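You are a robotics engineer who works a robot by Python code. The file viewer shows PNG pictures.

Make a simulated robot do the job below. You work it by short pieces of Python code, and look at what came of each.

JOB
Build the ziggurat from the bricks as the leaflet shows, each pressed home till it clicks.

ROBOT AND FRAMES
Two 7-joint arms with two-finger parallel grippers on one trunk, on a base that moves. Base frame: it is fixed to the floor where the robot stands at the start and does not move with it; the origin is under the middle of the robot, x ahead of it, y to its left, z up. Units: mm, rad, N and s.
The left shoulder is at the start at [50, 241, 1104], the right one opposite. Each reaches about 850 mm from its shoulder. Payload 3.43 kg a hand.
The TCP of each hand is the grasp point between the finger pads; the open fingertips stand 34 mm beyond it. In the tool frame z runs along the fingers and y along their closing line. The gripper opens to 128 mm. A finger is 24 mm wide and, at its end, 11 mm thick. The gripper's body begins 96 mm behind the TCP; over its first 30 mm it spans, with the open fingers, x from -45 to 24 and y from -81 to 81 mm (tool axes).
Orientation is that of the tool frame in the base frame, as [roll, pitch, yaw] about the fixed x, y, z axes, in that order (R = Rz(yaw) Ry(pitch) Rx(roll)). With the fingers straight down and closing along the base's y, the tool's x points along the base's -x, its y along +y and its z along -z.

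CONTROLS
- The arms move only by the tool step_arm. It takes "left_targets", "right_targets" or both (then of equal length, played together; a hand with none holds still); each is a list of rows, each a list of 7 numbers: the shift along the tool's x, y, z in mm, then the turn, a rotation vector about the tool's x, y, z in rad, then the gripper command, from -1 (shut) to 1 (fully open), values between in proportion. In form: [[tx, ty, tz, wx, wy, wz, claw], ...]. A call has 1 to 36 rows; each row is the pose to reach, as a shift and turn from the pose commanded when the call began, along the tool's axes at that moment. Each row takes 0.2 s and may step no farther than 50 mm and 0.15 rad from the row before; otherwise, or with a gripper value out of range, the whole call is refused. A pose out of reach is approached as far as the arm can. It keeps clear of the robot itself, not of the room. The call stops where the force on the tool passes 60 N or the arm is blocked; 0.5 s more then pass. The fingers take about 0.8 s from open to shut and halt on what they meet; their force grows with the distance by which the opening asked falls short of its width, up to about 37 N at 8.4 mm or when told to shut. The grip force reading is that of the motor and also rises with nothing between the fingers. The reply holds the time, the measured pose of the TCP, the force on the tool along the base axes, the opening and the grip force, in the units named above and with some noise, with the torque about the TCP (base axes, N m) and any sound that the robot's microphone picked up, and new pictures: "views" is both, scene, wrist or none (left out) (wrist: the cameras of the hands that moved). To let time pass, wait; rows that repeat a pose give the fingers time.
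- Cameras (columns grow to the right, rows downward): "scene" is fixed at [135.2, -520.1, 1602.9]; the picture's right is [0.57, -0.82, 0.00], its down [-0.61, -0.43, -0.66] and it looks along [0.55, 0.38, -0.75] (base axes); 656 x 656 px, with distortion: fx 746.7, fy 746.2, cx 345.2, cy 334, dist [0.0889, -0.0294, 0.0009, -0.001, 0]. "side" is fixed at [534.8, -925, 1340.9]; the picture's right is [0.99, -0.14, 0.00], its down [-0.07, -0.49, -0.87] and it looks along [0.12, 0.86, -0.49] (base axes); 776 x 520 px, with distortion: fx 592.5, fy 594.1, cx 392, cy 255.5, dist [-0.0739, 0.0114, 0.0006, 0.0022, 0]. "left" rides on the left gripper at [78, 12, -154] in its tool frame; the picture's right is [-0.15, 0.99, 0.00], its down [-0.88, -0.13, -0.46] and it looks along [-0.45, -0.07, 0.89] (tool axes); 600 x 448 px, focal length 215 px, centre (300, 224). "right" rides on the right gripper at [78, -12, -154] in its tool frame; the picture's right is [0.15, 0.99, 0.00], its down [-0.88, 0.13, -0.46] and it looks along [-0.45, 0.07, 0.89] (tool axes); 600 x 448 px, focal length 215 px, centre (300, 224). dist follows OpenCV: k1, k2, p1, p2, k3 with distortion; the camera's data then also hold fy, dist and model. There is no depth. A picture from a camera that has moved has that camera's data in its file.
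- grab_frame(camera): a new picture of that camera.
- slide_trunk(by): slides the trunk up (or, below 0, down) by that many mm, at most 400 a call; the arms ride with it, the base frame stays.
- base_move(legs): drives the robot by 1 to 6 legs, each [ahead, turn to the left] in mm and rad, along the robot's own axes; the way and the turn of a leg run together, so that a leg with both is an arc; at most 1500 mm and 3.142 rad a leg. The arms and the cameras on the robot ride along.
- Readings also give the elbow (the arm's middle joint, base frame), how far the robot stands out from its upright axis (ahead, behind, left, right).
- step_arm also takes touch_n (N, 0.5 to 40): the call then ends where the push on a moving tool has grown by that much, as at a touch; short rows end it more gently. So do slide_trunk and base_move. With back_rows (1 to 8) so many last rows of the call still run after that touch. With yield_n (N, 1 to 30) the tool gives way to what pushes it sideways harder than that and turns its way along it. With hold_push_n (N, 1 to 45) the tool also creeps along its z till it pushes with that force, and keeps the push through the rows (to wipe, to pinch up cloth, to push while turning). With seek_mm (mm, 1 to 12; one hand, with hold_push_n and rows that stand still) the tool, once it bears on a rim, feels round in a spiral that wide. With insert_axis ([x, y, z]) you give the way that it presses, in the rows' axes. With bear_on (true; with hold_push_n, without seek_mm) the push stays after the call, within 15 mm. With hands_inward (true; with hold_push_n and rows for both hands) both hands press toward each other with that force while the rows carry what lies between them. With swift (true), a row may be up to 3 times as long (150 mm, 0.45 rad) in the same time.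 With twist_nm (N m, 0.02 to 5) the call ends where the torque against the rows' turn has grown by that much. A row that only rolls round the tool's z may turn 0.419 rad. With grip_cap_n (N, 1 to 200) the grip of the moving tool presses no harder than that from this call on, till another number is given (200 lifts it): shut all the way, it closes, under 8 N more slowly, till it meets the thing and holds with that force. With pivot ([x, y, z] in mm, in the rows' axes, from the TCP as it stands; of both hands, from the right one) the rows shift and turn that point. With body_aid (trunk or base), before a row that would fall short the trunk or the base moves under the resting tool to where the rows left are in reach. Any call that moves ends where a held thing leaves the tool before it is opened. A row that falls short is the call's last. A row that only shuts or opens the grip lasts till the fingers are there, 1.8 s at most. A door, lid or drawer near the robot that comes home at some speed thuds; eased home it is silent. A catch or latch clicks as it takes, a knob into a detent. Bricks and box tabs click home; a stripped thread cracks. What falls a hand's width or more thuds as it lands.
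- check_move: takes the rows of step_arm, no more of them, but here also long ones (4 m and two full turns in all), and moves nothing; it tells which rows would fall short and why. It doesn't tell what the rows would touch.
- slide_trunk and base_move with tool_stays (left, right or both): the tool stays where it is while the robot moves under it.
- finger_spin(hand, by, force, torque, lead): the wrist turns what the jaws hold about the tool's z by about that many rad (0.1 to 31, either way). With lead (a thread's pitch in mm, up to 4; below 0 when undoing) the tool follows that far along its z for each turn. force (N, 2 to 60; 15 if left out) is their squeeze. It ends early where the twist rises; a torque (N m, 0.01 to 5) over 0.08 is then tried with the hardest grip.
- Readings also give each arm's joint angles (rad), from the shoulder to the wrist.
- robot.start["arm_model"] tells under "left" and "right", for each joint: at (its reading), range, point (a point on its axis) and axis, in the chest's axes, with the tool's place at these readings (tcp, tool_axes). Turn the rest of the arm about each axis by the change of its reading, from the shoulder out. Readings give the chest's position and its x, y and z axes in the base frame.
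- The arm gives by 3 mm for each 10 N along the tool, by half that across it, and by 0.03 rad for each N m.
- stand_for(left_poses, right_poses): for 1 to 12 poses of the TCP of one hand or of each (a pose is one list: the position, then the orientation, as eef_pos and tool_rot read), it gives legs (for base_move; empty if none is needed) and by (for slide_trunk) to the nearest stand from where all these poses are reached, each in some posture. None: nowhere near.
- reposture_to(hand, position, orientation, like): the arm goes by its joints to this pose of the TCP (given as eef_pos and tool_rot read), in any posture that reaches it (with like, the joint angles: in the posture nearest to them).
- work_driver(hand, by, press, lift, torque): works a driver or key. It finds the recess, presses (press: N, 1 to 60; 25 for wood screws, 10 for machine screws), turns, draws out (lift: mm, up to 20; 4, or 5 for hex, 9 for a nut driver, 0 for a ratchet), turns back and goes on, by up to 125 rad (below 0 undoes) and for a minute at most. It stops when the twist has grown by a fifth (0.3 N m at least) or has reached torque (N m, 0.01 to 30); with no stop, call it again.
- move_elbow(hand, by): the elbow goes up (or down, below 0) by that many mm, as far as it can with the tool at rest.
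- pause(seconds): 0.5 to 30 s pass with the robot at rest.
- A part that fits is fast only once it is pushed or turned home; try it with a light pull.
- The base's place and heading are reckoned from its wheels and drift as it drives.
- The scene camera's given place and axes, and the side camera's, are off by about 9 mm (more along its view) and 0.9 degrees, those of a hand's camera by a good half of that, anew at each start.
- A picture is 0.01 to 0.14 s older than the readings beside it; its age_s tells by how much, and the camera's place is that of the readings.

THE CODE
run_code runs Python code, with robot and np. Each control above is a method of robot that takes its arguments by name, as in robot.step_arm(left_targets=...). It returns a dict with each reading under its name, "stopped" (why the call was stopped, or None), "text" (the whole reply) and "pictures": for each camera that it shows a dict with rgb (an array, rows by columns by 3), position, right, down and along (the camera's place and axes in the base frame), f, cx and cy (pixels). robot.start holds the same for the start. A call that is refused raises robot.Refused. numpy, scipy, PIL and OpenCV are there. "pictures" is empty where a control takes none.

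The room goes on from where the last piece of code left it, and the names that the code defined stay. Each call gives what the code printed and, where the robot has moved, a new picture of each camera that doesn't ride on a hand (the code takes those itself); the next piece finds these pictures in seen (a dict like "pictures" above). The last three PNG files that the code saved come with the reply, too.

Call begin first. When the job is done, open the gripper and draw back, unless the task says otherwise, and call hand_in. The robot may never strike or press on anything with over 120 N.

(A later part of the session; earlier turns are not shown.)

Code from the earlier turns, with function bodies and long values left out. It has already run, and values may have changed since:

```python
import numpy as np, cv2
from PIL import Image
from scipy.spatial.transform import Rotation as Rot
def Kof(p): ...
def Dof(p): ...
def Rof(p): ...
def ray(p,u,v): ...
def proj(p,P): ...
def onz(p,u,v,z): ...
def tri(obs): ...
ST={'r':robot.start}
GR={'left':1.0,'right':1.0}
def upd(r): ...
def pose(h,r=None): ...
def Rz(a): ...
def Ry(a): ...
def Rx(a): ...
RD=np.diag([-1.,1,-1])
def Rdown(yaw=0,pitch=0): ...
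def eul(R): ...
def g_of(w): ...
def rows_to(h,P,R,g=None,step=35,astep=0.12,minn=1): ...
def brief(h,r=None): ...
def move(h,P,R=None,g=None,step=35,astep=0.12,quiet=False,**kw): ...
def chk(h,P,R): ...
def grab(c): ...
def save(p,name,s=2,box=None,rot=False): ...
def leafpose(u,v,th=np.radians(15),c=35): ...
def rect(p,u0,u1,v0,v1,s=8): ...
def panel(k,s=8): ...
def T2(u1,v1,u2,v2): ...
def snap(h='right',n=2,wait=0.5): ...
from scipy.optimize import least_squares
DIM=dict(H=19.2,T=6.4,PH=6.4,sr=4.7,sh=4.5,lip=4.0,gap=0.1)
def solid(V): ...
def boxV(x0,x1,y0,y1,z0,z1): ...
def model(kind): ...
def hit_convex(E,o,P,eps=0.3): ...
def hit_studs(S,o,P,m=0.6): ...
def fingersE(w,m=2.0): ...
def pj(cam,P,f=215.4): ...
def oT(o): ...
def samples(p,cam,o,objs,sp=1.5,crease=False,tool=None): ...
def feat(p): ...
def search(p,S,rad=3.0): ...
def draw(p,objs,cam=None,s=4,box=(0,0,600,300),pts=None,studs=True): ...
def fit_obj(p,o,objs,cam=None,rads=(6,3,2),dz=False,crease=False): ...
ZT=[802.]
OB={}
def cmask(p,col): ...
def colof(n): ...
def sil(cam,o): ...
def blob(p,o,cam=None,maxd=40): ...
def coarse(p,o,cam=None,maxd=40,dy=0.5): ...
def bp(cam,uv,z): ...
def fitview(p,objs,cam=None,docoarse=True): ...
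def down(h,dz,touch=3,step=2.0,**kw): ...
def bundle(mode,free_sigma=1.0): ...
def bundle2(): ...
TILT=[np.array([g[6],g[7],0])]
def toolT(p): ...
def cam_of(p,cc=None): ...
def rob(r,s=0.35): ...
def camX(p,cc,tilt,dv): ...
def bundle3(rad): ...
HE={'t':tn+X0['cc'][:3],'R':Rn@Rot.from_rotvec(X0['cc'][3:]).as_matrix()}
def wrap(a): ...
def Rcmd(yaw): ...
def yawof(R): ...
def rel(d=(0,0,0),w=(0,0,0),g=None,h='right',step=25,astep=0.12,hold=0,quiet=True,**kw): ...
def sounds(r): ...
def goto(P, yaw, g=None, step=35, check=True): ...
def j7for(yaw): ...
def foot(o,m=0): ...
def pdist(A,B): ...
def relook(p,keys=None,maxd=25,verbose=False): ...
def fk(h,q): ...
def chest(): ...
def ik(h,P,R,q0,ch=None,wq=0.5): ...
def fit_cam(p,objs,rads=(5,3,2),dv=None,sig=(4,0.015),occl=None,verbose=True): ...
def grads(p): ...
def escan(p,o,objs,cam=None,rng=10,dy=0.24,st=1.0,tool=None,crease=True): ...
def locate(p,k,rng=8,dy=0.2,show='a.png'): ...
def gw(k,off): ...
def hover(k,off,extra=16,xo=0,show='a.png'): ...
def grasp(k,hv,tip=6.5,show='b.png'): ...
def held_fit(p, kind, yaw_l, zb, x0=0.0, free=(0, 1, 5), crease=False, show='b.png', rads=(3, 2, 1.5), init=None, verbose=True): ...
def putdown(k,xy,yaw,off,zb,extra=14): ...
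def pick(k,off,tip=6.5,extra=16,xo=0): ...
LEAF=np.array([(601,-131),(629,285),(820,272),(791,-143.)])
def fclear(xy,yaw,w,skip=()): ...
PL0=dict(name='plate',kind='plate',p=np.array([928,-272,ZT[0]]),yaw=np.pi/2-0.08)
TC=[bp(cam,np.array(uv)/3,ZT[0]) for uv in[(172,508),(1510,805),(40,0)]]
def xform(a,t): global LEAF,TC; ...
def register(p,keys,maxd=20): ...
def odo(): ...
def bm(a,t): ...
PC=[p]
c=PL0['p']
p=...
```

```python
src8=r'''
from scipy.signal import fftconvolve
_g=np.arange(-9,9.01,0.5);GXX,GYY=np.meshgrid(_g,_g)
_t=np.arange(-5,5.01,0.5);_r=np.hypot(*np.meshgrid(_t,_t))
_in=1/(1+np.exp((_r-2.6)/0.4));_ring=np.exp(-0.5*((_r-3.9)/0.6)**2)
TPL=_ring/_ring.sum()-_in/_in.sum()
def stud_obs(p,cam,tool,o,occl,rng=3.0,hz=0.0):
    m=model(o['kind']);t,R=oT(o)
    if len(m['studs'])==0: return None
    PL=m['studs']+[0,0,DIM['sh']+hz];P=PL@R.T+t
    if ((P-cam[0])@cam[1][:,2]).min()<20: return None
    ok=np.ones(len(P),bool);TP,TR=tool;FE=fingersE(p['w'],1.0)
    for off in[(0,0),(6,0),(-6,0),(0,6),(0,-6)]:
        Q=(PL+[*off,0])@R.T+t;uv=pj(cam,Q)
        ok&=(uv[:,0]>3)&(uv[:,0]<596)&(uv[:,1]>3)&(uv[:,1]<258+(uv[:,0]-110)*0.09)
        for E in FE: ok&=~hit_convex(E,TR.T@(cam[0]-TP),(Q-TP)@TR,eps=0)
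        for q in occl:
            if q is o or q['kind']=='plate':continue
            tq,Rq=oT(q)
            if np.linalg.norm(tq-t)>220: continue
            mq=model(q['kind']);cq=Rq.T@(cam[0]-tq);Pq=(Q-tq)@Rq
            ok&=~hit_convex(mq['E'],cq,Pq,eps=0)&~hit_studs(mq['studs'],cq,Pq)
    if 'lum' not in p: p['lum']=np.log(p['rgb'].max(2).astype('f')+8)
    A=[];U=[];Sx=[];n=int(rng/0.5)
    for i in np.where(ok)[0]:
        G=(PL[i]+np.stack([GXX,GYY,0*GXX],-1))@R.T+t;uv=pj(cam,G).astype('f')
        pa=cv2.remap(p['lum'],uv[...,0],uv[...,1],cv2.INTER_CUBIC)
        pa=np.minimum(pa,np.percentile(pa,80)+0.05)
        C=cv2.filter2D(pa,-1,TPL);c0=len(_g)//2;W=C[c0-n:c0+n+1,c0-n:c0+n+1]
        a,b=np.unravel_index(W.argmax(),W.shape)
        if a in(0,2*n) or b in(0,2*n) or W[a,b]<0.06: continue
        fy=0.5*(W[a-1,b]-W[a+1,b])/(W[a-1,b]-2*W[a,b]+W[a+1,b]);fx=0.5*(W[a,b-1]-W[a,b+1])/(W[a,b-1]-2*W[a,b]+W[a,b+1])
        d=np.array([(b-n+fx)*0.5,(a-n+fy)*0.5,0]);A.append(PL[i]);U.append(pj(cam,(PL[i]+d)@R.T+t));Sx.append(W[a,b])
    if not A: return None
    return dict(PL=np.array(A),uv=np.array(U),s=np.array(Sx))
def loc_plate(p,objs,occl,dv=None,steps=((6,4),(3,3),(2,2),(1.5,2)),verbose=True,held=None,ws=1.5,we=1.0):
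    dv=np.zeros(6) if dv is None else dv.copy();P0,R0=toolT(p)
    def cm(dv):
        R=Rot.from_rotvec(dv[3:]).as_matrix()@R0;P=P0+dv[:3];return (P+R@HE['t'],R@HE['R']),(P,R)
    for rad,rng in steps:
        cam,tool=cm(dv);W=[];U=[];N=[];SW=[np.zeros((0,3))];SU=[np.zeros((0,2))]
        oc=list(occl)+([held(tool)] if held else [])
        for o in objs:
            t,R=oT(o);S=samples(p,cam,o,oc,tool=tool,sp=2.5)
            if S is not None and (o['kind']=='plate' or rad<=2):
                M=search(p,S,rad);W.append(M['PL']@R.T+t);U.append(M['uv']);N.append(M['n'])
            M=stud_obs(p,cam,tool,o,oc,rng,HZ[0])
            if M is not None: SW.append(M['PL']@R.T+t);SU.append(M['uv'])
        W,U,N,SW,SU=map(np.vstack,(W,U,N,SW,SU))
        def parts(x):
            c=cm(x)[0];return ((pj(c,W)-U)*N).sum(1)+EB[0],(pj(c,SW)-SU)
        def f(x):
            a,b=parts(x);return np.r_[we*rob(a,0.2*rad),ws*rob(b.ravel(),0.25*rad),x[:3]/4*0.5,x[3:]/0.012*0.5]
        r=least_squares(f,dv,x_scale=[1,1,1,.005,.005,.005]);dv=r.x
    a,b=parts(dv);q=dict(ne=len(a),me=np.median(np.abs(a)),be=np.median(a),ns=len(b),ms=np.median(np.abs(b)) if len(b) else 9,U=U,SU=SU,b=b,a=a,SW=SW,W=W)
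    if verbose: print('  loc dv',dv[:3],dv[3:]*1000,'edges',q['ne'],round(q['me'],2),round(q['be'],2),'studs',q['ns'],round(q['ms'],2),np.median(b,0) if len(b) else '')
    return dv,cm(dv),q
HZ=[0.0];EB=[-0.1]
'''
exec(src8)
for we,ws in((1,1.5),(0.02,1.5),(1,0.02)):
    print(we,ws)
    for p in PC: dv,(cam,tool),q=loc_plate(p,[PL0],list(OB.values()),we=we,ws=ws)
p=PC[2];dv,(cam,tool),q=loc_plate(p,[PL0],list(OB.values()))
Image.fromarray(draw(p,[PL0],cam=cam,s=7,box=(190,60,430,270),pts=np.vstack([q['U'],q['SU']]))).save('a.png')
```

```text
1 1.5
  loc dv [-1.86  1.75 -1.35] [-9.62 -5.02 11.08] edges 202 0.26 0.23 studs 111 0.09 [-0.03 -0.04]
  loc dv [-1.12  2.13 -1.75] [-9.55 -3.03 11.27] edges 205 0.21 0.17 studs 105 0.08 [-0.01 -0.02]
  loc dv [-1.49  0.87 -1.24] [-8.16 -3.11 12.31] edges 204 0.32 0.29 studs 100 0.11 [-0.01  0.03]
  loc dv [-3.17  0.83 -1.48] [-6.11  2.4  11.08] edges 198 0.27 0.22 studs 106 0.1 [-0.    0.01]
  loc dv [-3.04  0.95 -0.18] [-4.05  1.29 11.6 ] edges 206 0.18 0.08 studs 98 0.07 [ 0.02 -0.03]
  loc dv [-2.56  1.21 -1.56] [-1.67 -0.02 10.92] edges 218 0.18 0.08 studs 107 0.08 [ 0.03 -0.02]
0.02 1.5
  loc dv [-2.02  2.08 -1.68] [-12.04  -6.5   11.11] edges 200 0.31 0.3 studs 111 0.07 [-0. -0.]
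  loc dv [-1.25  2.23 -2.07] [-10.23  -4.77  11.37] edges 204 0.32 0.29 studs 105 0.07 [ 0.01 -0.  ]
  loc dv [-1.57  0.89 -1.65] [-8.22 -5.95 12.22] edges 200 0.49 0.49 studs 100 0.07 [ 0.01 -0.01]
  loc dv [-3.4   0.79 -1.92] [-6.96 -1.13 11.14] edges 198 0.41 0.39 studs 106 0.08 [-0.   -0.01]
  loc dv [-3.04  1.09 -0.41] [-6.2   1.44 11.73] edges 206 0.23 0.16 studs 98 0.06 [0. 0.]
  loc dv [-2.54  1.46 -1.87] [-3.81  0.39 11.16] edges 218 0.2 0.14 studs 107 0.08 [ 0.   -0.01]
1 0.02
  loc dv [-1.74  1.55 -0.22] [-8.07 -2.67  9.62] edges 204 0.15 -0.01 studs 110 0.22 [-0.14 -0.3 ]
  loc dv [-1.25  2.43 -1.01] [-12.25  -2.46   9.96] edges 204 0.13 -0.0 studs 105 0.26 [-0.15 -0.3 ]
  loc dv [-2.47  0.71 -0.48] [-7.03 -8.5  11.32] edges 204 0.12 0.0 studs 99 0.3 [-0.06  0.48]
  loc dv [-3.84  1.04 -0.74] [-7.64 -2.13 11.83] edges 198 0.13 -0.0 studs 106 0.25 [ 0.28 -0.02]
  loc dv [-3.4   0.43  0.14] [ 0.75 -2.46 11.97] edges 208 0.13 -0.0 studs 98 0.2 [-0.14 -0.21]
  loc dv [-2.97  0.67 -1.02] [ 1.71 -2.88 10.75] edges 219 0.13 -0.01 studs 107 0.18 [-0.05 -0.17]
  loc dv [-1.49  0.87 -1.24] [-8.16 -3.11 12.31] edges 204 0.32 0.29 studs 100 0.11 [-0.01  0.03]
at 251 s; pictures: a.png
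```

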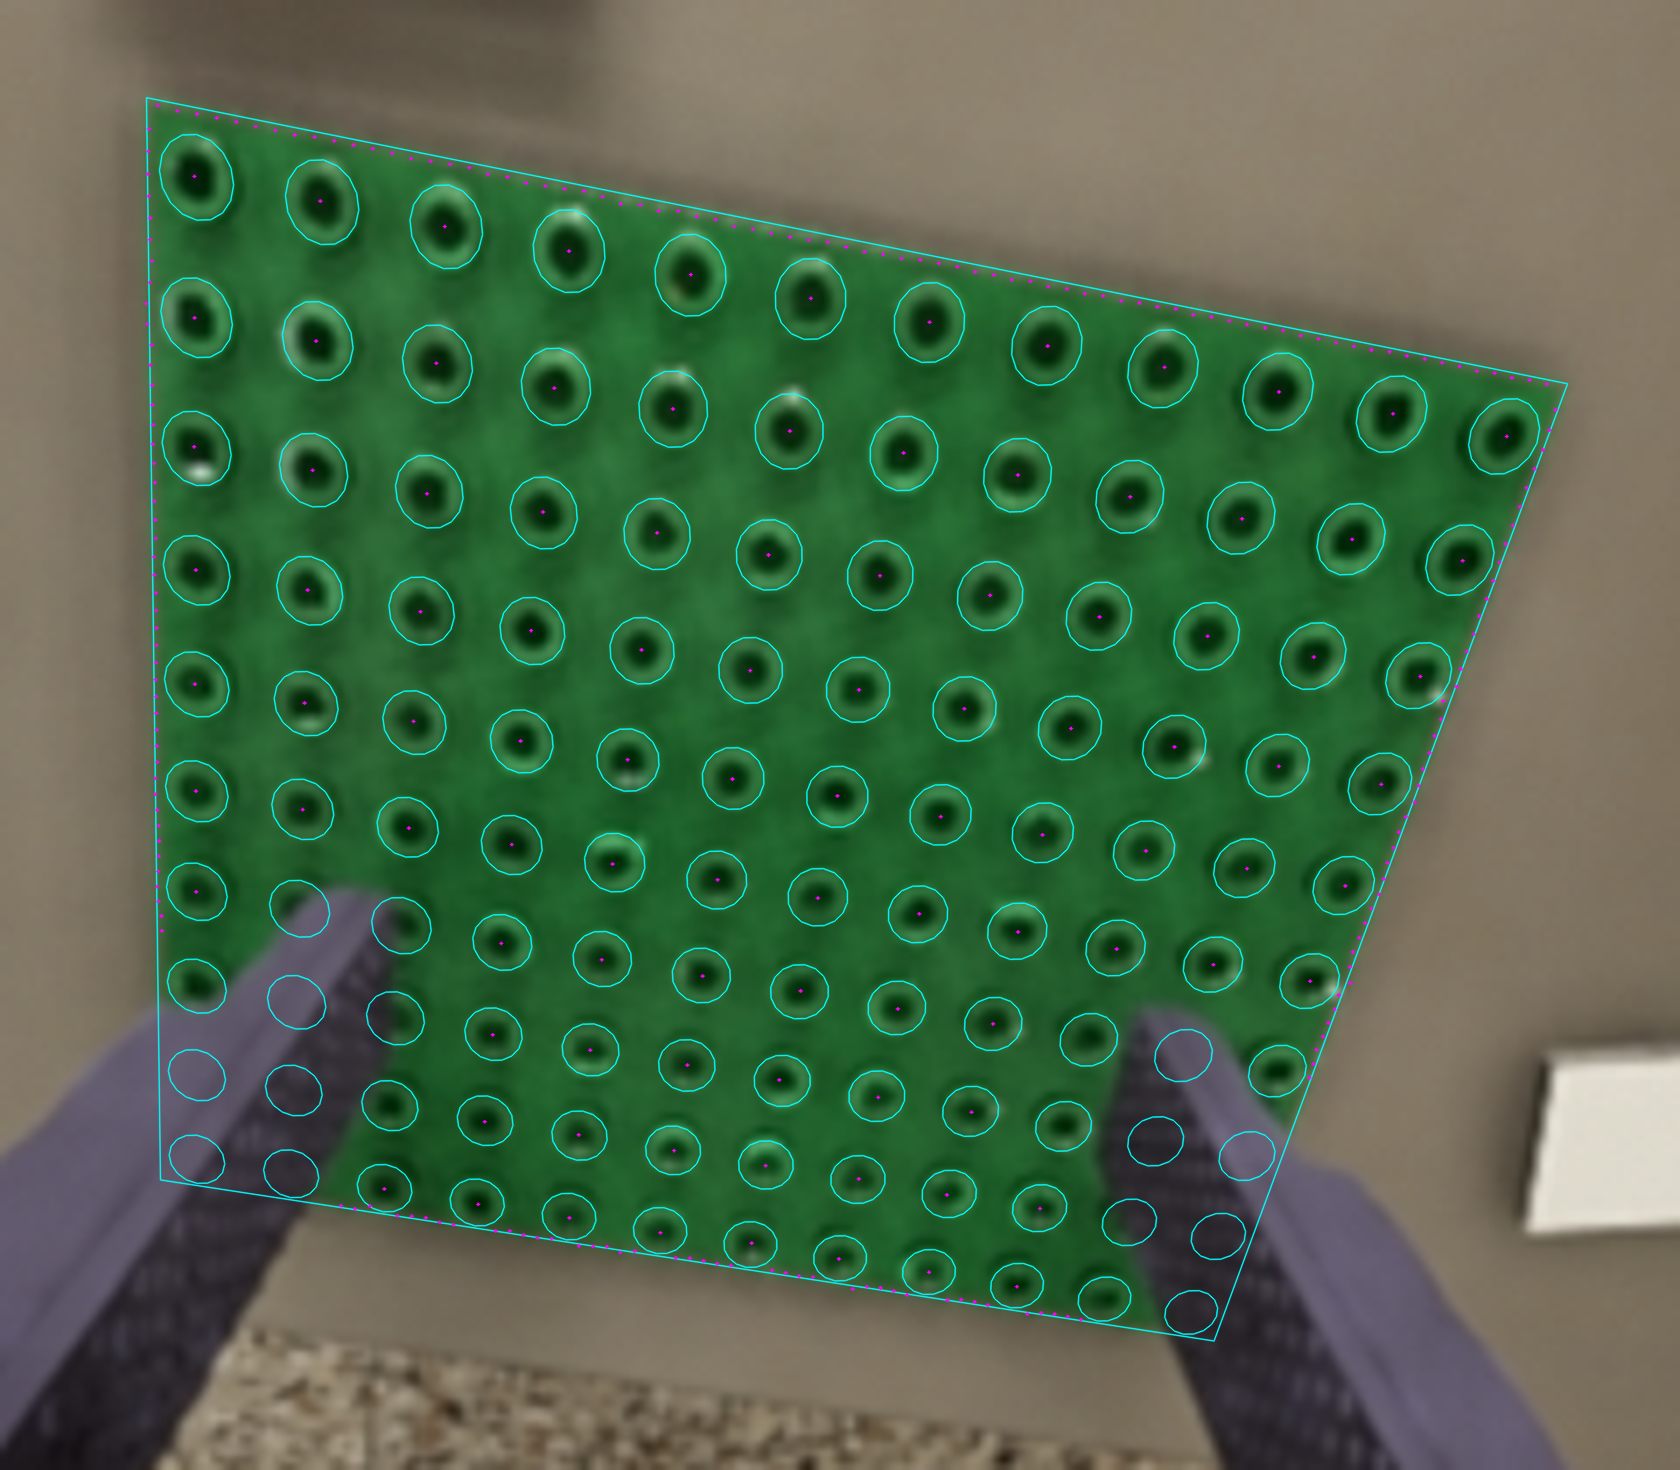

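```python
PL0['p'][:2]+=[2.3,-1.4];PL0['yaw']-=0.0114;PL0['p'][2]=ZT[0]+1.6
TILT[0]=TILT[0]+[-0.008,-0.003,0];print(TILT)
DIM['H']=19.2
src9=r'''
def fclear(xy,yaw,w,skip=()):
    R=Rz(yaw)[:2,:2];c=99
    for s in(-1,1):
        F=np.array([[-12,s*w/2],[12,s*w/2],[12,s*(w/2+12)],[-12,s*(w/2+12)]])@R.T+np.array(xy[:2])
        c=min(c,pdist(F,LEAF),pdist(F,foot(PL0)))
        for k,o in OB.items():
            if k not in skip and not o.get('placed') and not o.get('held'): c=min(c,pdist(F,foot(o)))
    return c
def held_fit2(p,kind,yaw_l,zb,init=None,show='b.png',verbose=True,we=0.3,crease=False,sz=1.0,st=0.006):
    cam=(RD@HE['t'],RD@HE['R']);tool=(np.zeros(3),RD)
    x=np.array([0,0.5,zb,0,0,0.010]) if init is None else init.copy()
    mk=lambda x:dict(kind=kind,p=x[:3],Rm=Rot.from_rotvec(x[3:]).as_matrix()@Rz(yaw_l))
    pp=dict(p,w=p['w']+5.0);p2=dict(p,w=p['w']+7.0)
    for rad,rng in((3,3),(2,2),(1.5,2)):
        o=mk(x);S=samples(pp,cam,o,[],sp=1.5,crease=crease,tool=tool);M=search(p,S,rad)
        T=stud_obs(p2,cam,tool,o,[],rng)
        if T is None: T=dict(PL=np.zeros((0,3)),uv=np.zeros((0,2)))
        def parts(v):
            o=mk(v[:6])
            return ((pj(cam,M['PL']@o['Rm'].T+o['p'])-M['uv'])*M['n']).sum(1)+v[6],pj(cam,T['PL']@o['Rm'].T+o['p'])-T['uv']
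        def f(v):
            a,b=parts(v)
            return np.r_[we*rob(a,0.2*rad)/0.5,rob(b.ravel(),0.15*rad)/0.12,v[6]/0.5,(v[1]-0.5)/1.0,v[3:5]/st,(v[5]-0.010)/0.008,(v[2]-zb)/sz]
        r=least_squares(f,np.r_[x,0],x_scale=[1,1,1,.02,.02,.02,1]);x=r.x[:6]
    a,b=parts(r.x)
    if verbose: print('  held xyz',x[:3],'rot',x[3:]*1000,'bias',round(r.x[-1],2),'edges',len(a),round(np.median(np.abs(a)),2),'studs',len(b),np.abs(b).max().round(2) if len(b) else '')
    if show: Image.fromarray(draw(p,[mk(x)],cam=cam,s=7,box=(240,140,360,260),pts=np.vstack([M['uv'],T['uv']]))).save(show)
    return x
def target(x,y,layer,yaw):
    t,R=oT(PL0);return t+R@np.array([x,y,DIM['PH']+layer*DIM['H']]),PL0['yaw']+yaw
HOLD={}
def held_obj(tool):
    P,R=tool;L=R@RD;x=HOLD['x']
    return dict(name='held',kind=HOLD['kind'],p=P+L@x[:3],Rm=L@Rot.from_rotvec(x[3:]).as_matrix()@Rz(HOLD['yl']))
def placed(): return [o for o in OB.values() if o.get('placed')]
DV=[np.zeros(6)]
def measure(tg,show='a.png',verbose=True,p=None,steps=((3,4),(2,2),(1.5,2))):
    p=p or snap()
    dv,(cam,tool),q=loc_plate(p,[PL0]+placed(),[PL0]+placed(),dv=DV[0],steps=steps,held=held_obj if HOLD else None,we=0.1,verbose=False)
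    if q['ns']<15 or q['ms']>0.25: print('POOR LOC',q['ns'],q['ms']);Image.fromarray(draw(p,[PL0]+placed(),cam=cam,s=3)).save('c.png');raise RuntimeError('loc')
    DV[0]=dv;out=dict(p=p,cam=cam,tool=tool,q=q,dv=dv)
    objs=[PL0]+placed()
    if HOLD:
        h=held_obj(tool);w=Rot.from_matrix(Rz(tg[1])@h['Rm'].T).as_rotvec();d=tg[0]-h['p'];out.update(d=d,w=w,h=h)
        objs=[dict(h,dc=(255,255,0))]+objs
        if verbose: print('  err',d,'rot',w*1000,'| dv',dv[:3],dv[3:]*1000,'studs',q['ns'],round(q['ms'],2),'F',ST['r'].get('right_mean force'))
    if show: Image.fromarray(draw(p,objs,cam=cam,s=5,box=(170,60,440,290),studs=False,pts=q['SU'])).save(show)
    return out
def correct(m,above,off=(0,0),gain=1.0,**kw):
    P,R=m['tool'];dR=Rot.from_rotvec(m['w']).as_matrix()
    d=m['d']+np.r_[off,above]+(dR-np.eye(3))@(P-m['h']['p'])
    return rel(d*gain,m['w']*gain,**kw)
def take(k,off,tip=6.5,extra=16,xo=0):
    zb=pick(k,off,tip,extra,xo);p=snap(n=3)
    HOLD.clear();HOLD.update(k=k,kind=OB[k]['kind'],yl=-off,off=off,zb=zb,w=gw(k,off))
    HOLD['x']=held_fit2(p,HOLD['kind'],-off,zb,init=np.array([-xo,0.5,zb,0,0,0.01]),crease=colof(k)=='W');print('  zb',round(zb,1),'w',p['w'])
def over(tg,above):
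    yaw=tg[1]+HOLD['off']-HOLD['x'][5];P=tg[0]+[0,0,above]-Rz(yaw)@HOLD['x'][:3]
    zs=max(P[2],ZT[0]+34+12+TOP()+15);p0=pose('right')[0]
    if p0[2]<zs-3: rel([0,0,zs-p0[2]])
    goto([P[0],P[1],zs],yaw)
    if zs>P[2]+1: goto(P,yaw)
def TOP(): return max([24]+[o['p'][2]+model(o['kind'])['h']+4.5-ZT[0] for o in placed()])
'''
exec(src9)
print(OB['R4d'],fclear(OB['R4d']['p'],OB['R4d']['yaw'],46,skip=('R4d',)))
goto([800,-290,920],-1.6)
take('R4d',-np.pi,extra=14)
```

```text
[array([-0.,  0.,  0.])]
{'name': 'R4d', 'kind': 'b4', 'p': array([ 766.78, -311.79,  799.3 ]), 'yaw': np.float64(1.5856467972020727)} 7.487621955608104
R4d at [ 766.77 -310.18] yaw 1.577 moved 1.6 score 0.24 inl 0.99 bias -0.19
  off [-0.83  2.42] -0.01 clear 7.7
R4d at [ 766.93 -309.56] yaw 1.581 moved 0.6 score 0.25 inl 0.99 bias -0.26
  off [-0.07 -0.06] 0.008 clear 7.5
right t 261.4 pos [766.9, -310.3, 839.1] rot [-3.14, 0.005, 1.581] F [-0.1, -0.2, 0.8] w 30.2 gf 36.8 stop None
  held xyz [ -1.22   0.47 -39.64] rot [ 0.24 -3.1  19.88] bias -0.35 edges 112 0.15 studs 8 0.26
  zb -39.8 w 30.2
at 264 s; pictures: scene, side, a.png, b.png
```

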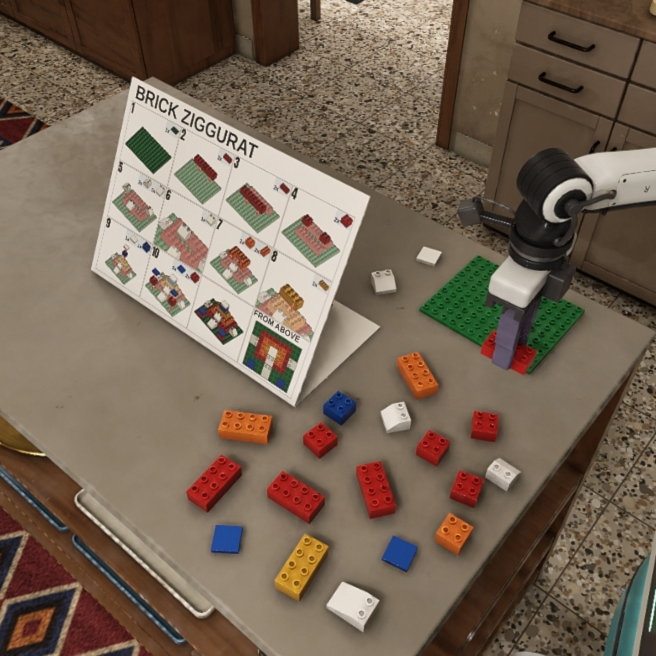

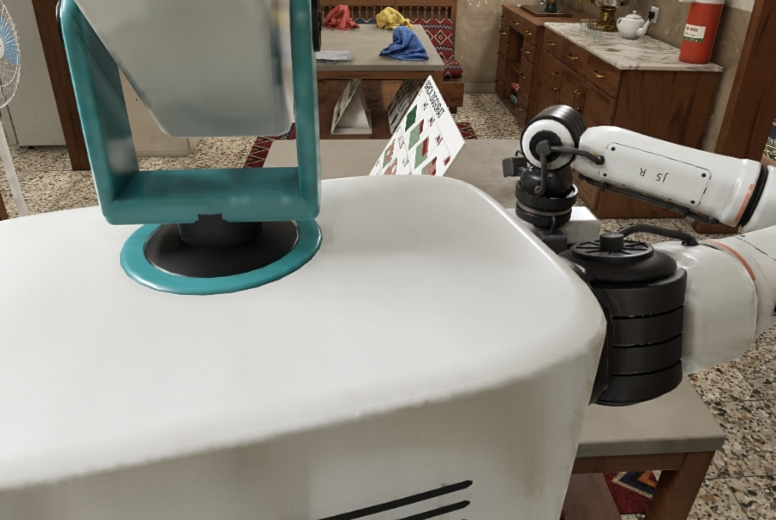

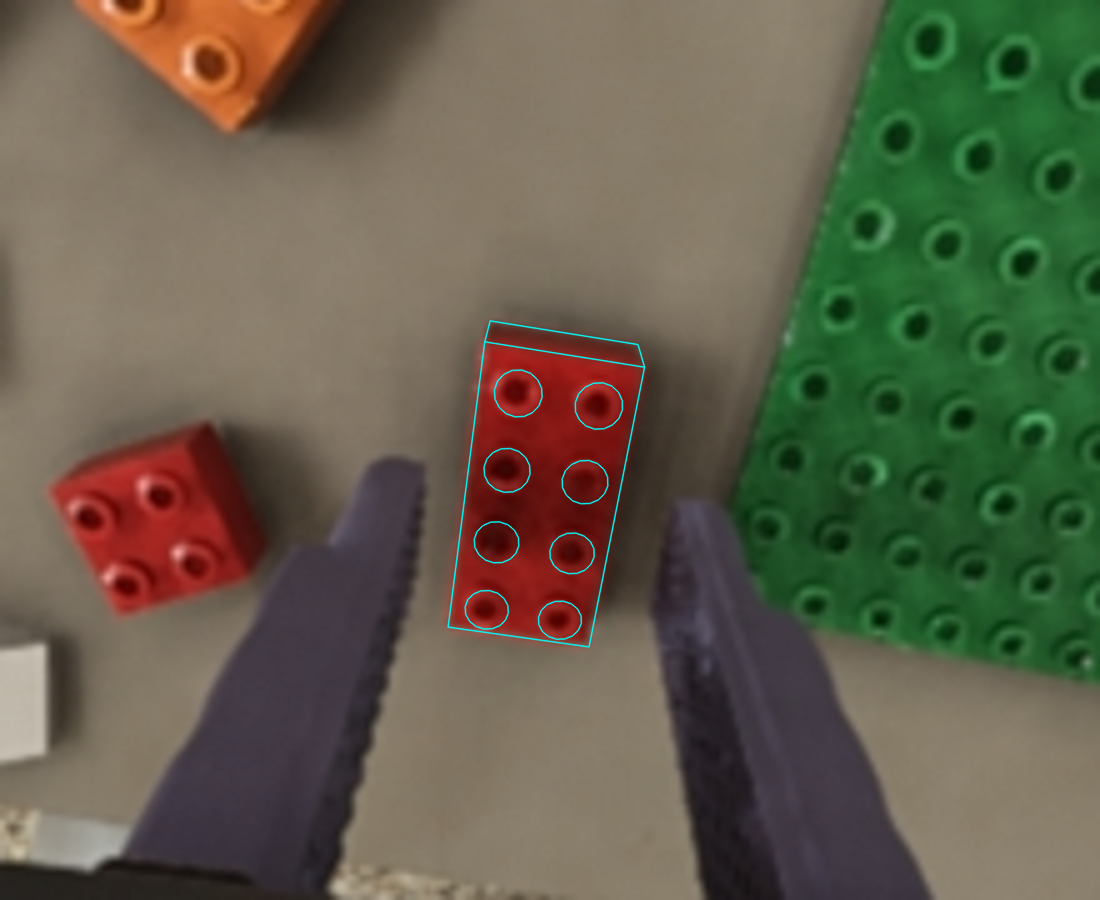

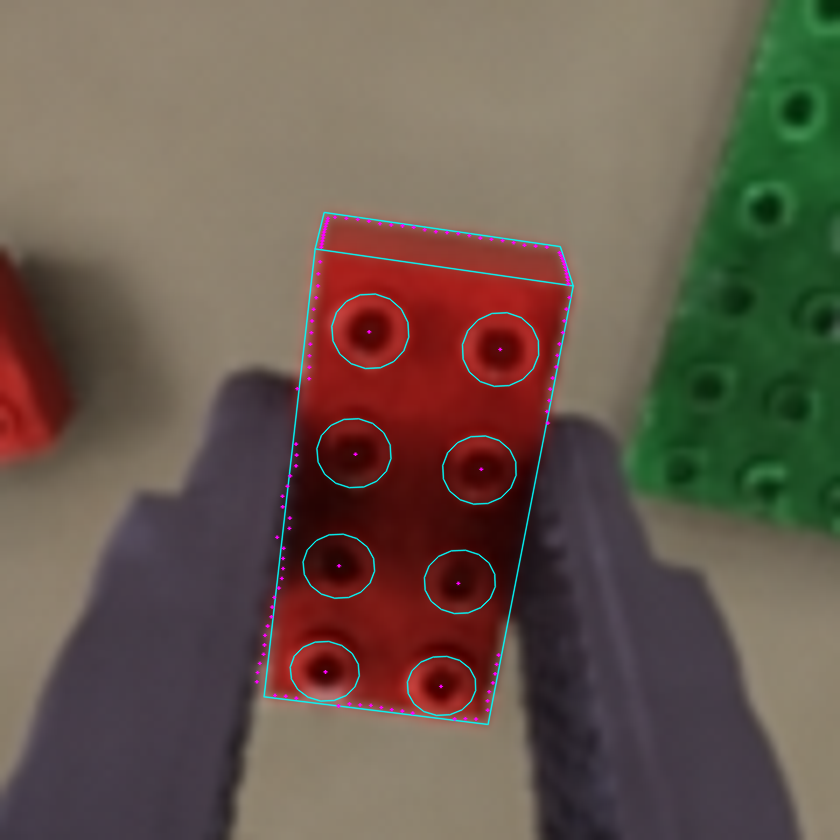

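```python
TG=target(-32,48,0,np.pi)
over(TG,14)
for i in range(4):
    m=measure(TG);correct(m,10 if i<2 else 8)
m=measure(TG)
```

```text
err [  1.08   1.4  -14.37] rot [ 2.46 -2.59  3.56] | dv [-1.21 -0.45  0.71] [-0.71 -1.41  2.15] studs 58 0.06 F [0.02, 0.35, -0.52]
  err [  1.59  -0.7  -11.24] rot [ 0.7  -3.12  3.31] | dv [-1.   -1.51  0.98] [ 1.05 -0.88  2.4 ] studs 59 0.06 F [-0.14, -0.3, -0.2]
  err [-0.61  0.35 -9.19] rot [-3.31  3.71 -5.35] | dv [-2.15  0.37 -0.19] [ 0.48 -1.22  1.09] studs 59 0.06 F [-0.44, -0.21, 0.24]
  err [-0.15  0.11 -8.74] rot [ 0.51 -4.56  3.28] | dv [-0.09 -0.64  0.87] [1.32 1.55 2.43] studs 58 0.06 F [-0.13, 0.14, -0.34]
  err [-0.16  0.04 -7.63] rot [2.22 7.69 3.38] | dv [-1.17 -1.1   0.66] [0.44 1.46 0.37] studs 58 0.06 F [-0.19, 0.15, 0.25]
at 271 s; pictures: scene, side, a.png
```

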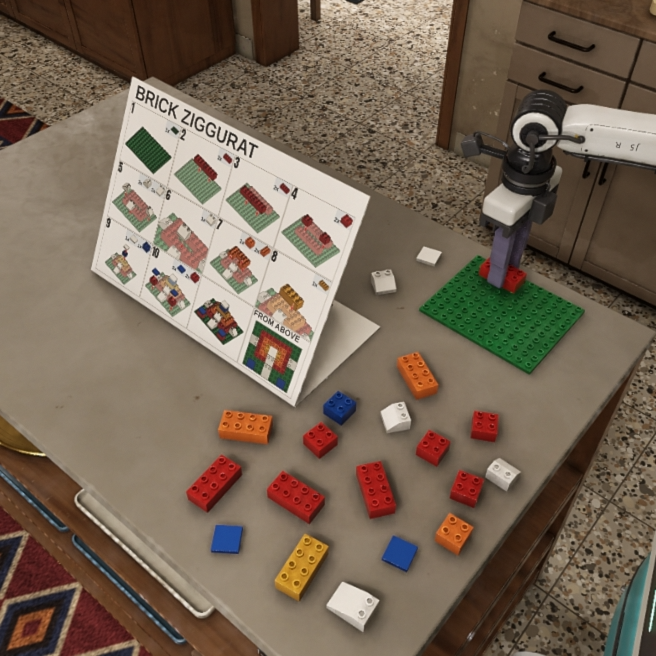

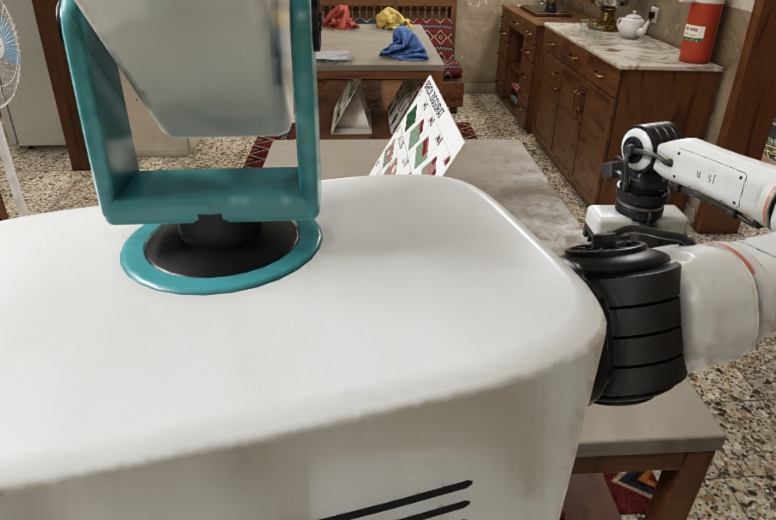

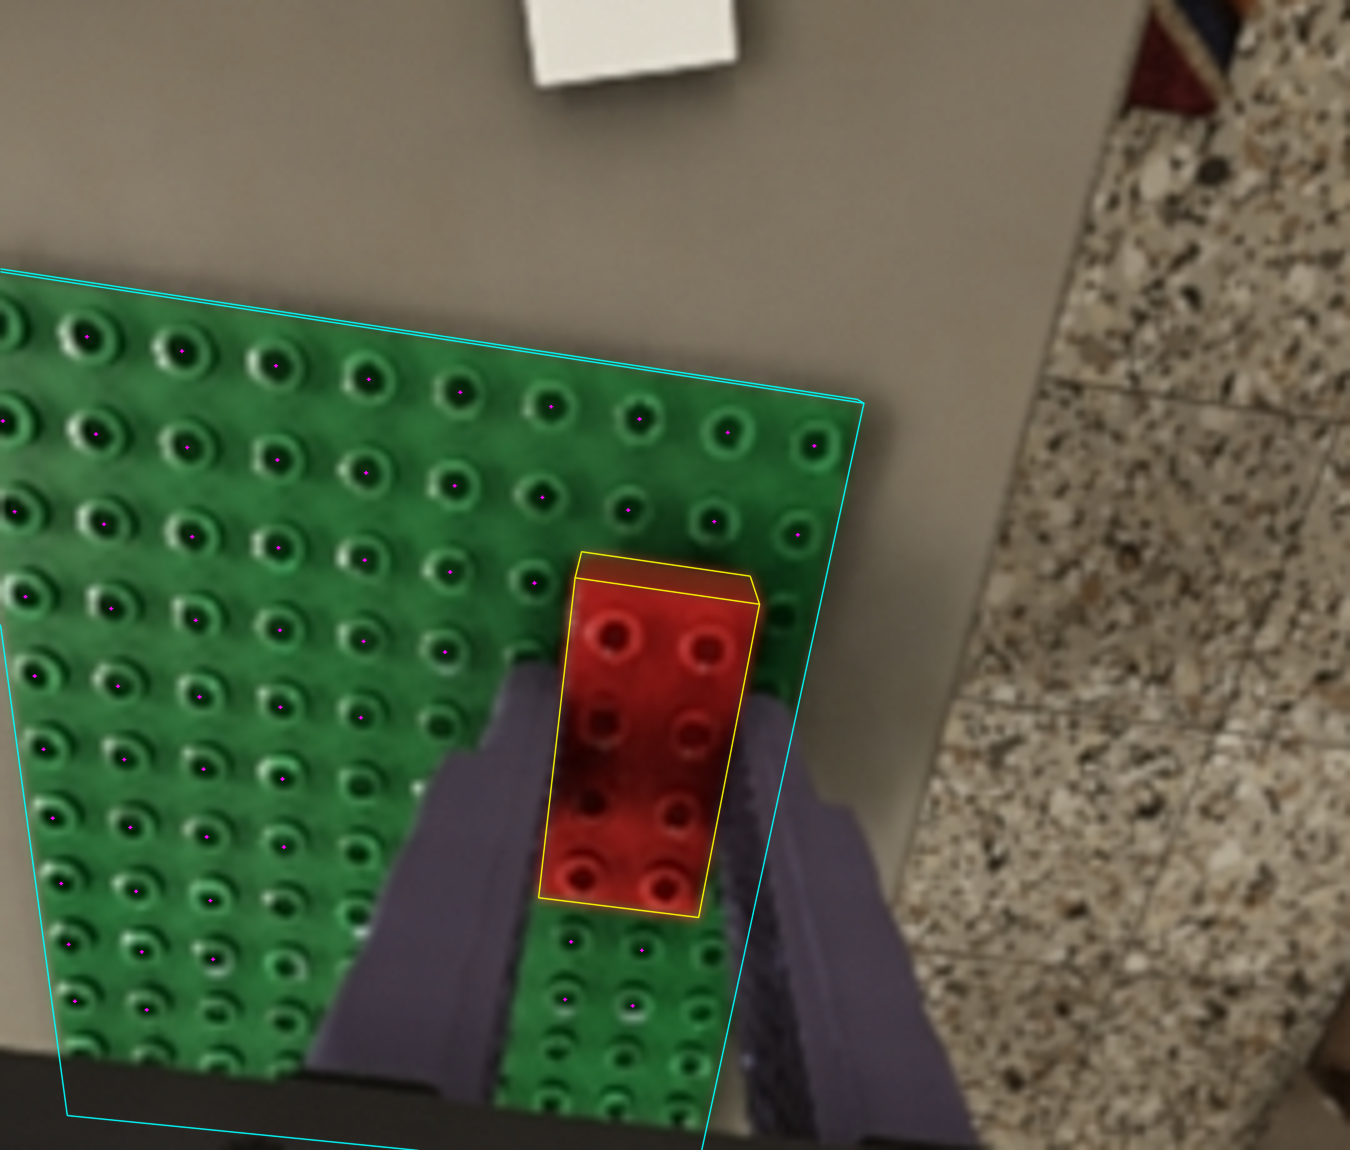

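```python
r=down('right',10,touch=4,step=1.0);sounds(r)
m=measure(TG)
```

```text
right t 272.7 pos [943.3, -215.6, 849.6] rot [3.133, 0.0, 1.502] F [-0.5, -0.8, 0.2] w 30.2 gf 36.7 stop stopped in row 7 (right hand): the force on the tool changed by as much as was asked; the commanded pose now lies on the row's line, as far along as the tool got
  err [-1.26  0.7  -3.4 ] rot [1.65 7.44 2.95] | dv [-0.56 -0.08  0.03] [1.01 1.7  0.8 ] studs 56 0.05 F [0.13, 0.21, 0.32]
at 273 s; pictures: scene, side, a.png
```

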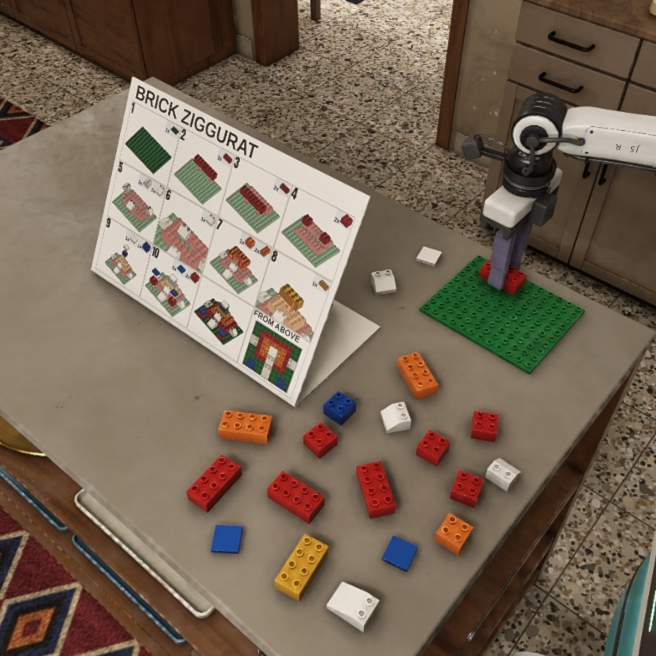

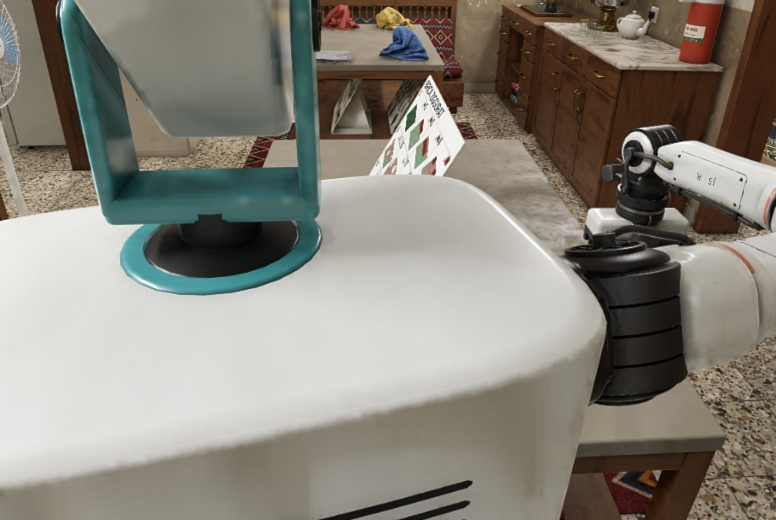

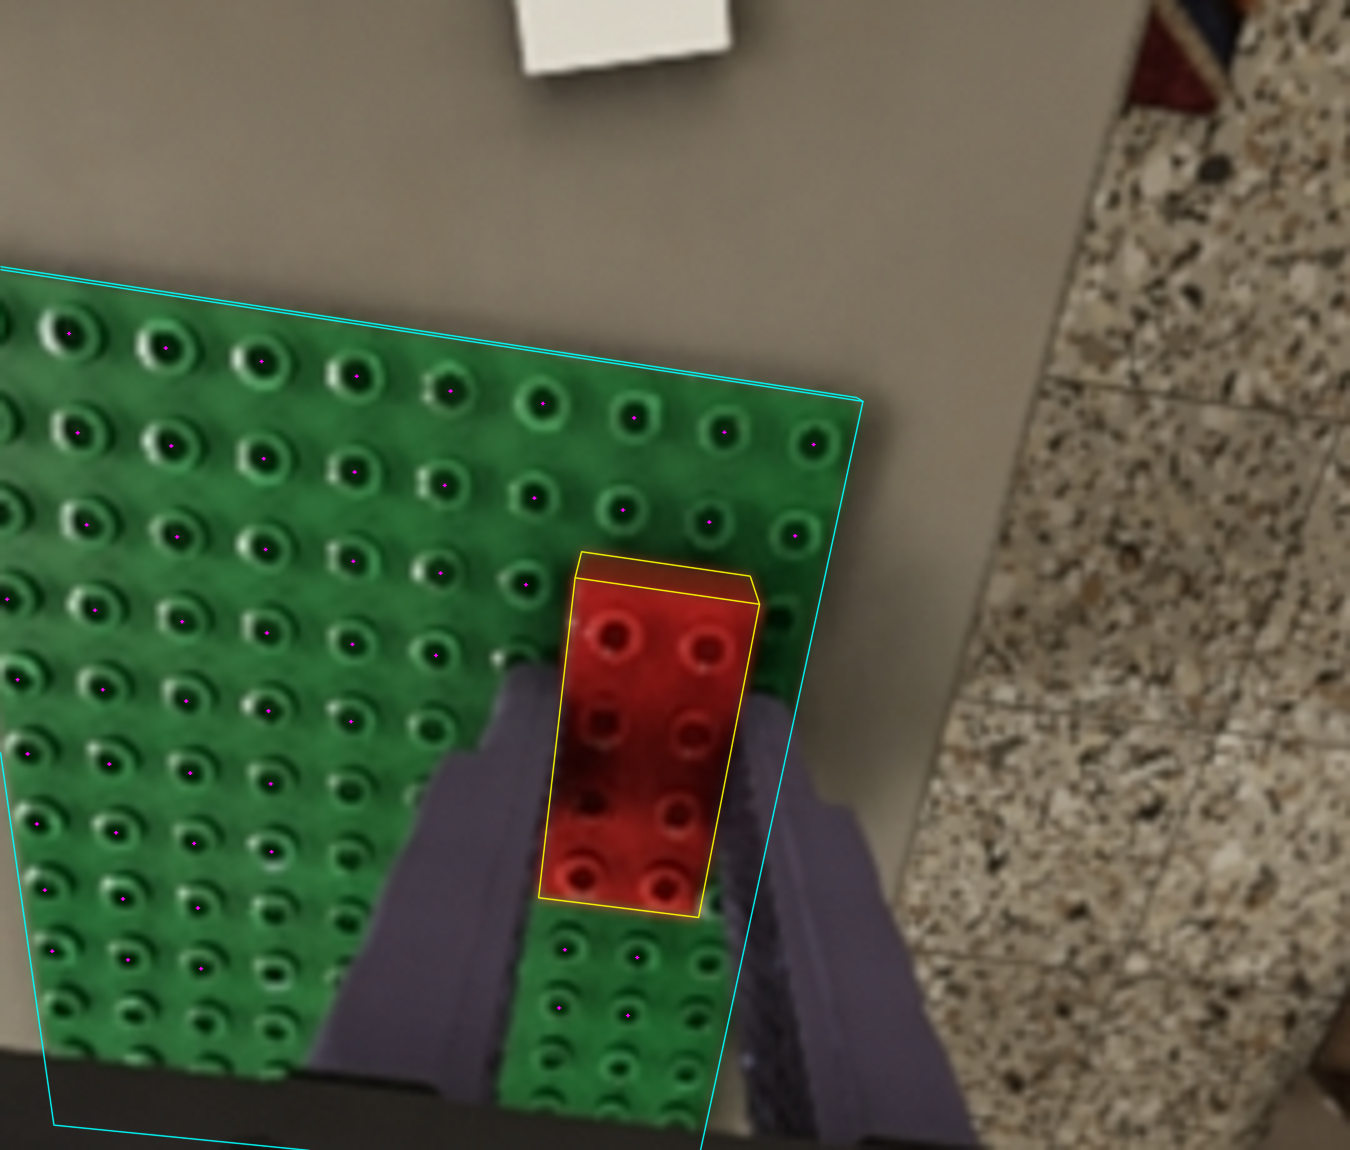

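```python
for i in range(4):
    correct(m,3.8,gain=0.8);m=measure(TG)
    if np.linalg.norm(m['d'][:2])<0.4: break
```

```text
err [ 0.91 -0.22 -3.32] rot [ 2.23 -4.87 -5.71] | dv [-1.33 -0.74  1.16] [-1.54 -0.07  2.43] studs 57 0.07 F [0.11, -0.26, -0.04]
  err [ 0.37 -0.35 -3.47] rot [-3.43  2.68  3.11] | dv [-1.3  -0.73  1.09] [1.69 0.75 1.64] studs 56 0.06 F [0.03, -0.07, 0.21]
  err [ 0.16 -0.99 -4.28] rot [ 1.45 -5.41 -6.41] | dv [0.24 0.39 0.92] [0.31 1.41 3.13] studs 56 0.06 F [0.11, -0.49, -0.02]
  err [-0.63 -0.09 -3.47] rot [3.21 8.71 2.95] | dv [-1.74 -0.73 -0.3 ] [1.44 0.3  1.78] studs 56 0.05 F [0.11, -0.12, -0.35]
at 277 s; pictures: scene, side, a.png
```

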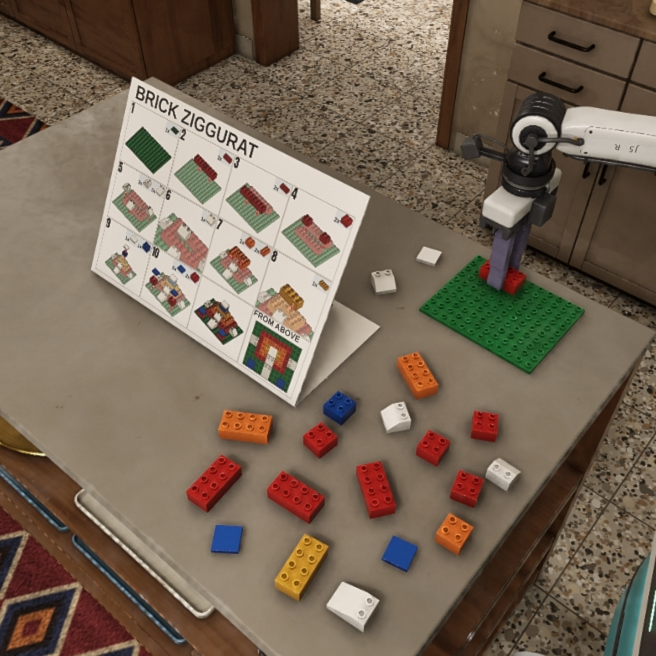

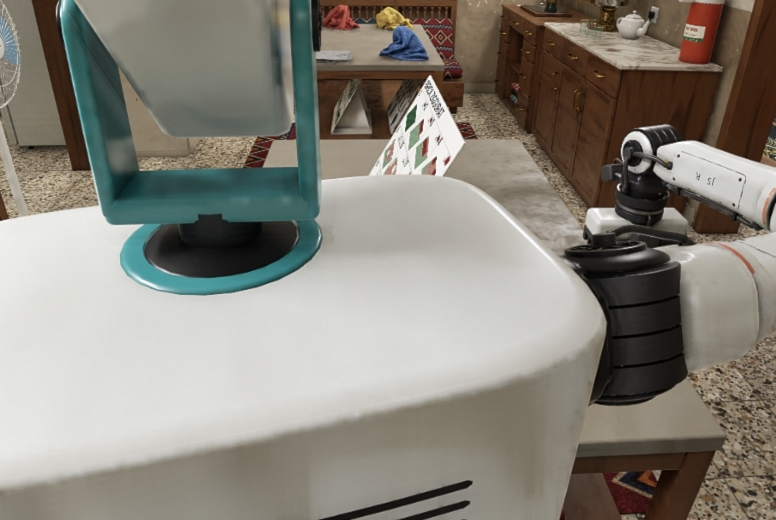

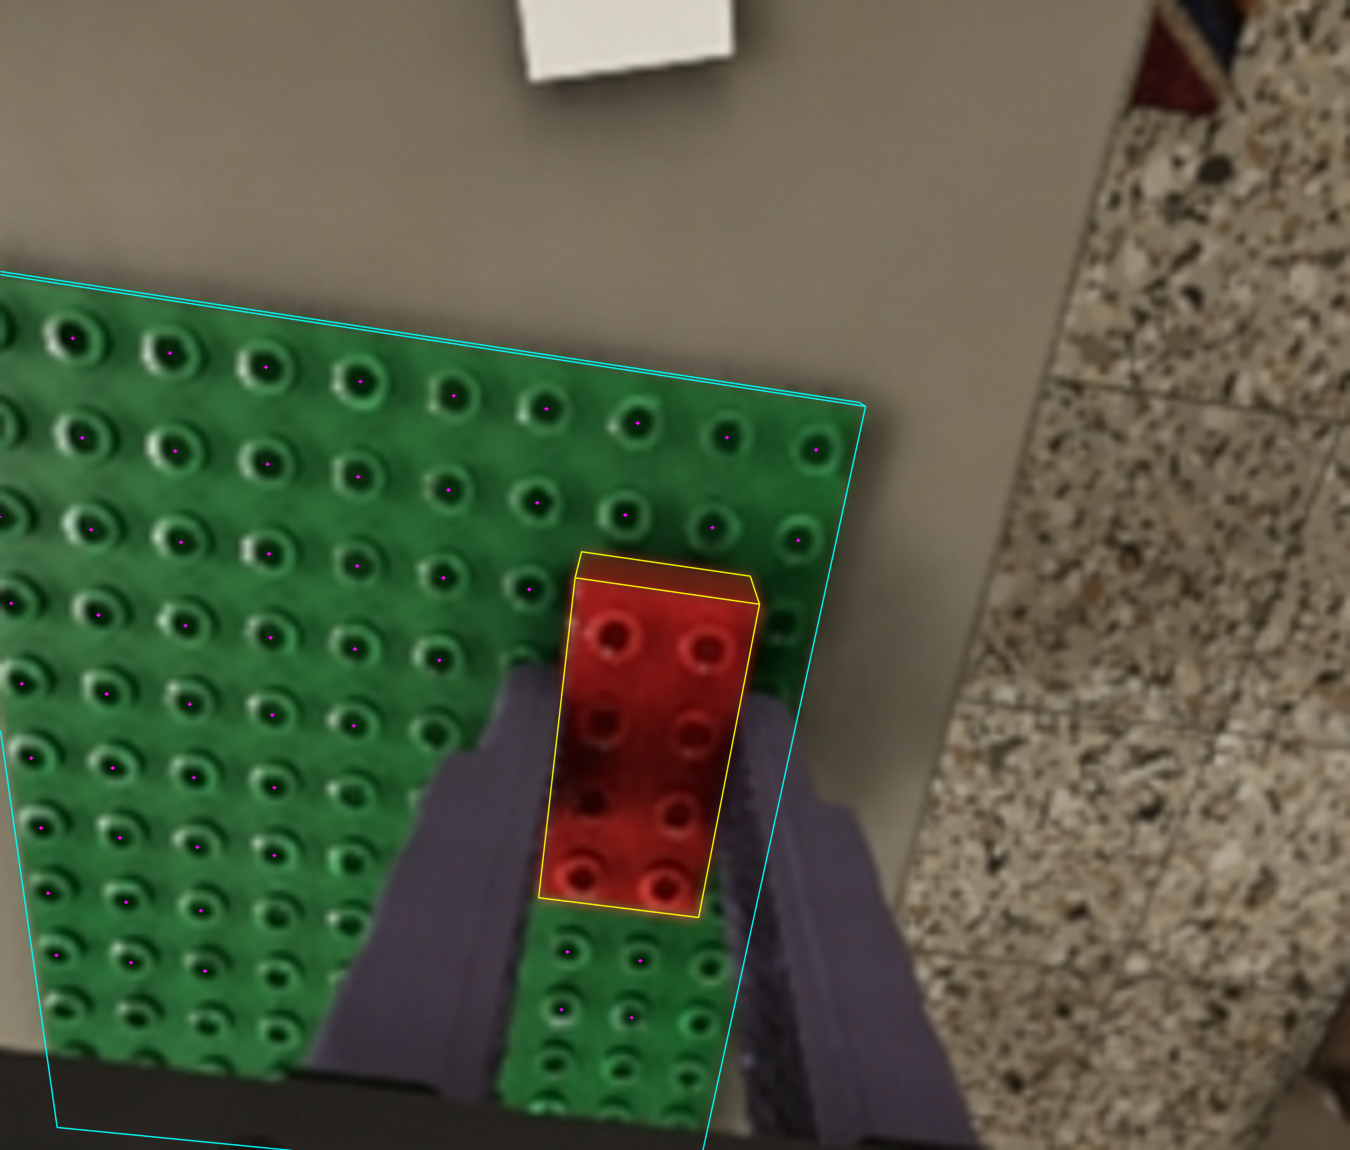

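```python
def push(F,n=10,seek=None):
    kw=dict(seek_mm=seek) if seek else {}
    r=upd(robot.step_arm(right_targets=[[0,0,0,0,0,0,GR['right']]]*n,hold_push_n=F,**kw));brief('right');sounds(r);return r
r=push(25,10,seek=2);print(r['text'])
m=measure(TG)
held_fit2(m['p'],'b4',np.pi,HOLD['zb'],init=HOLD['x'])
```

```text
right t 294.0 pos [945.3, -217.5, 846.6] rot [3.136, -0.01, 1.488] F [-0.2, 2.4, 7.0] w 30.2 gf 36.8 stop None
t: 294.0
left_eef_pos: [63.6, -503.5, 1088.5]
left_tool_rot: [3.141, 0.005, -1.361]
left_force: [0.8, 0.6, -0.2]
left_mean force: [0.0, -0.03, 0.01]
left_torque: [0.0, -0.02, -0.02]
left_gripper_width: 128.1
left_gripper_force: 0.1
left_joint angles: [2.934, 1.36, -2.248, 2.094, -1.005, 2.014, -2.368]
left_elbow: [-64.4, -740.5, 1184.2]
right_eef_pos: [945.3, -217.5, 846.6]
right_tool_rot: [3.136, -0.01, 1.488]
right_force: [-0.2, 2.4, 7.0]
right_mean force: [0.13, -0.14, 7.72]
right_torque: [-0.02, 0.1, 0.08]
right_gripper_width: 30.2
right_gripper_force: 36.8
right_joint angles: [1.065, 1.538, -1.129, 1.604, -1.599, 1.501, 0.356]
right_elbow: [1005.0, -512.9, 1102.8]
right joints allow a turn about the tool's z of: [2.618, -3.316]
the right tool went since the first touch: [1.6, -1.8, -1.2]
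trunk travel left (down, up): [-280.0, 121.0]
robot x, y, heading: [482.8, -701.6, 1.773]
stands out: [477.0, 280.0, 608.0, 621.0]
chest position: [482.6, -703.5, 1108.9]
chest axes: [[-0.2062, 0.9785, 0.0003], [-0.9785, -0.2062, -0.0004], [-0.0004, -0.0004, 1.0]]
  err [-0.    0.49 -1.02] rot [-5.2   4.91 -3.75] | dv [-3.31  1.16  1.35] [-0.47 -0.21 19.52] studs 56 0.06 F [0.09, 2.38, 6.41]
  held xyz [ -1.41   0.48 -39.34] rot [ 0.23 -2.98 15.38] bias 0.39 edges 114 0.19 studs 8 0.23
at 294 s; pictures: scene, side, a.png, b.png
```

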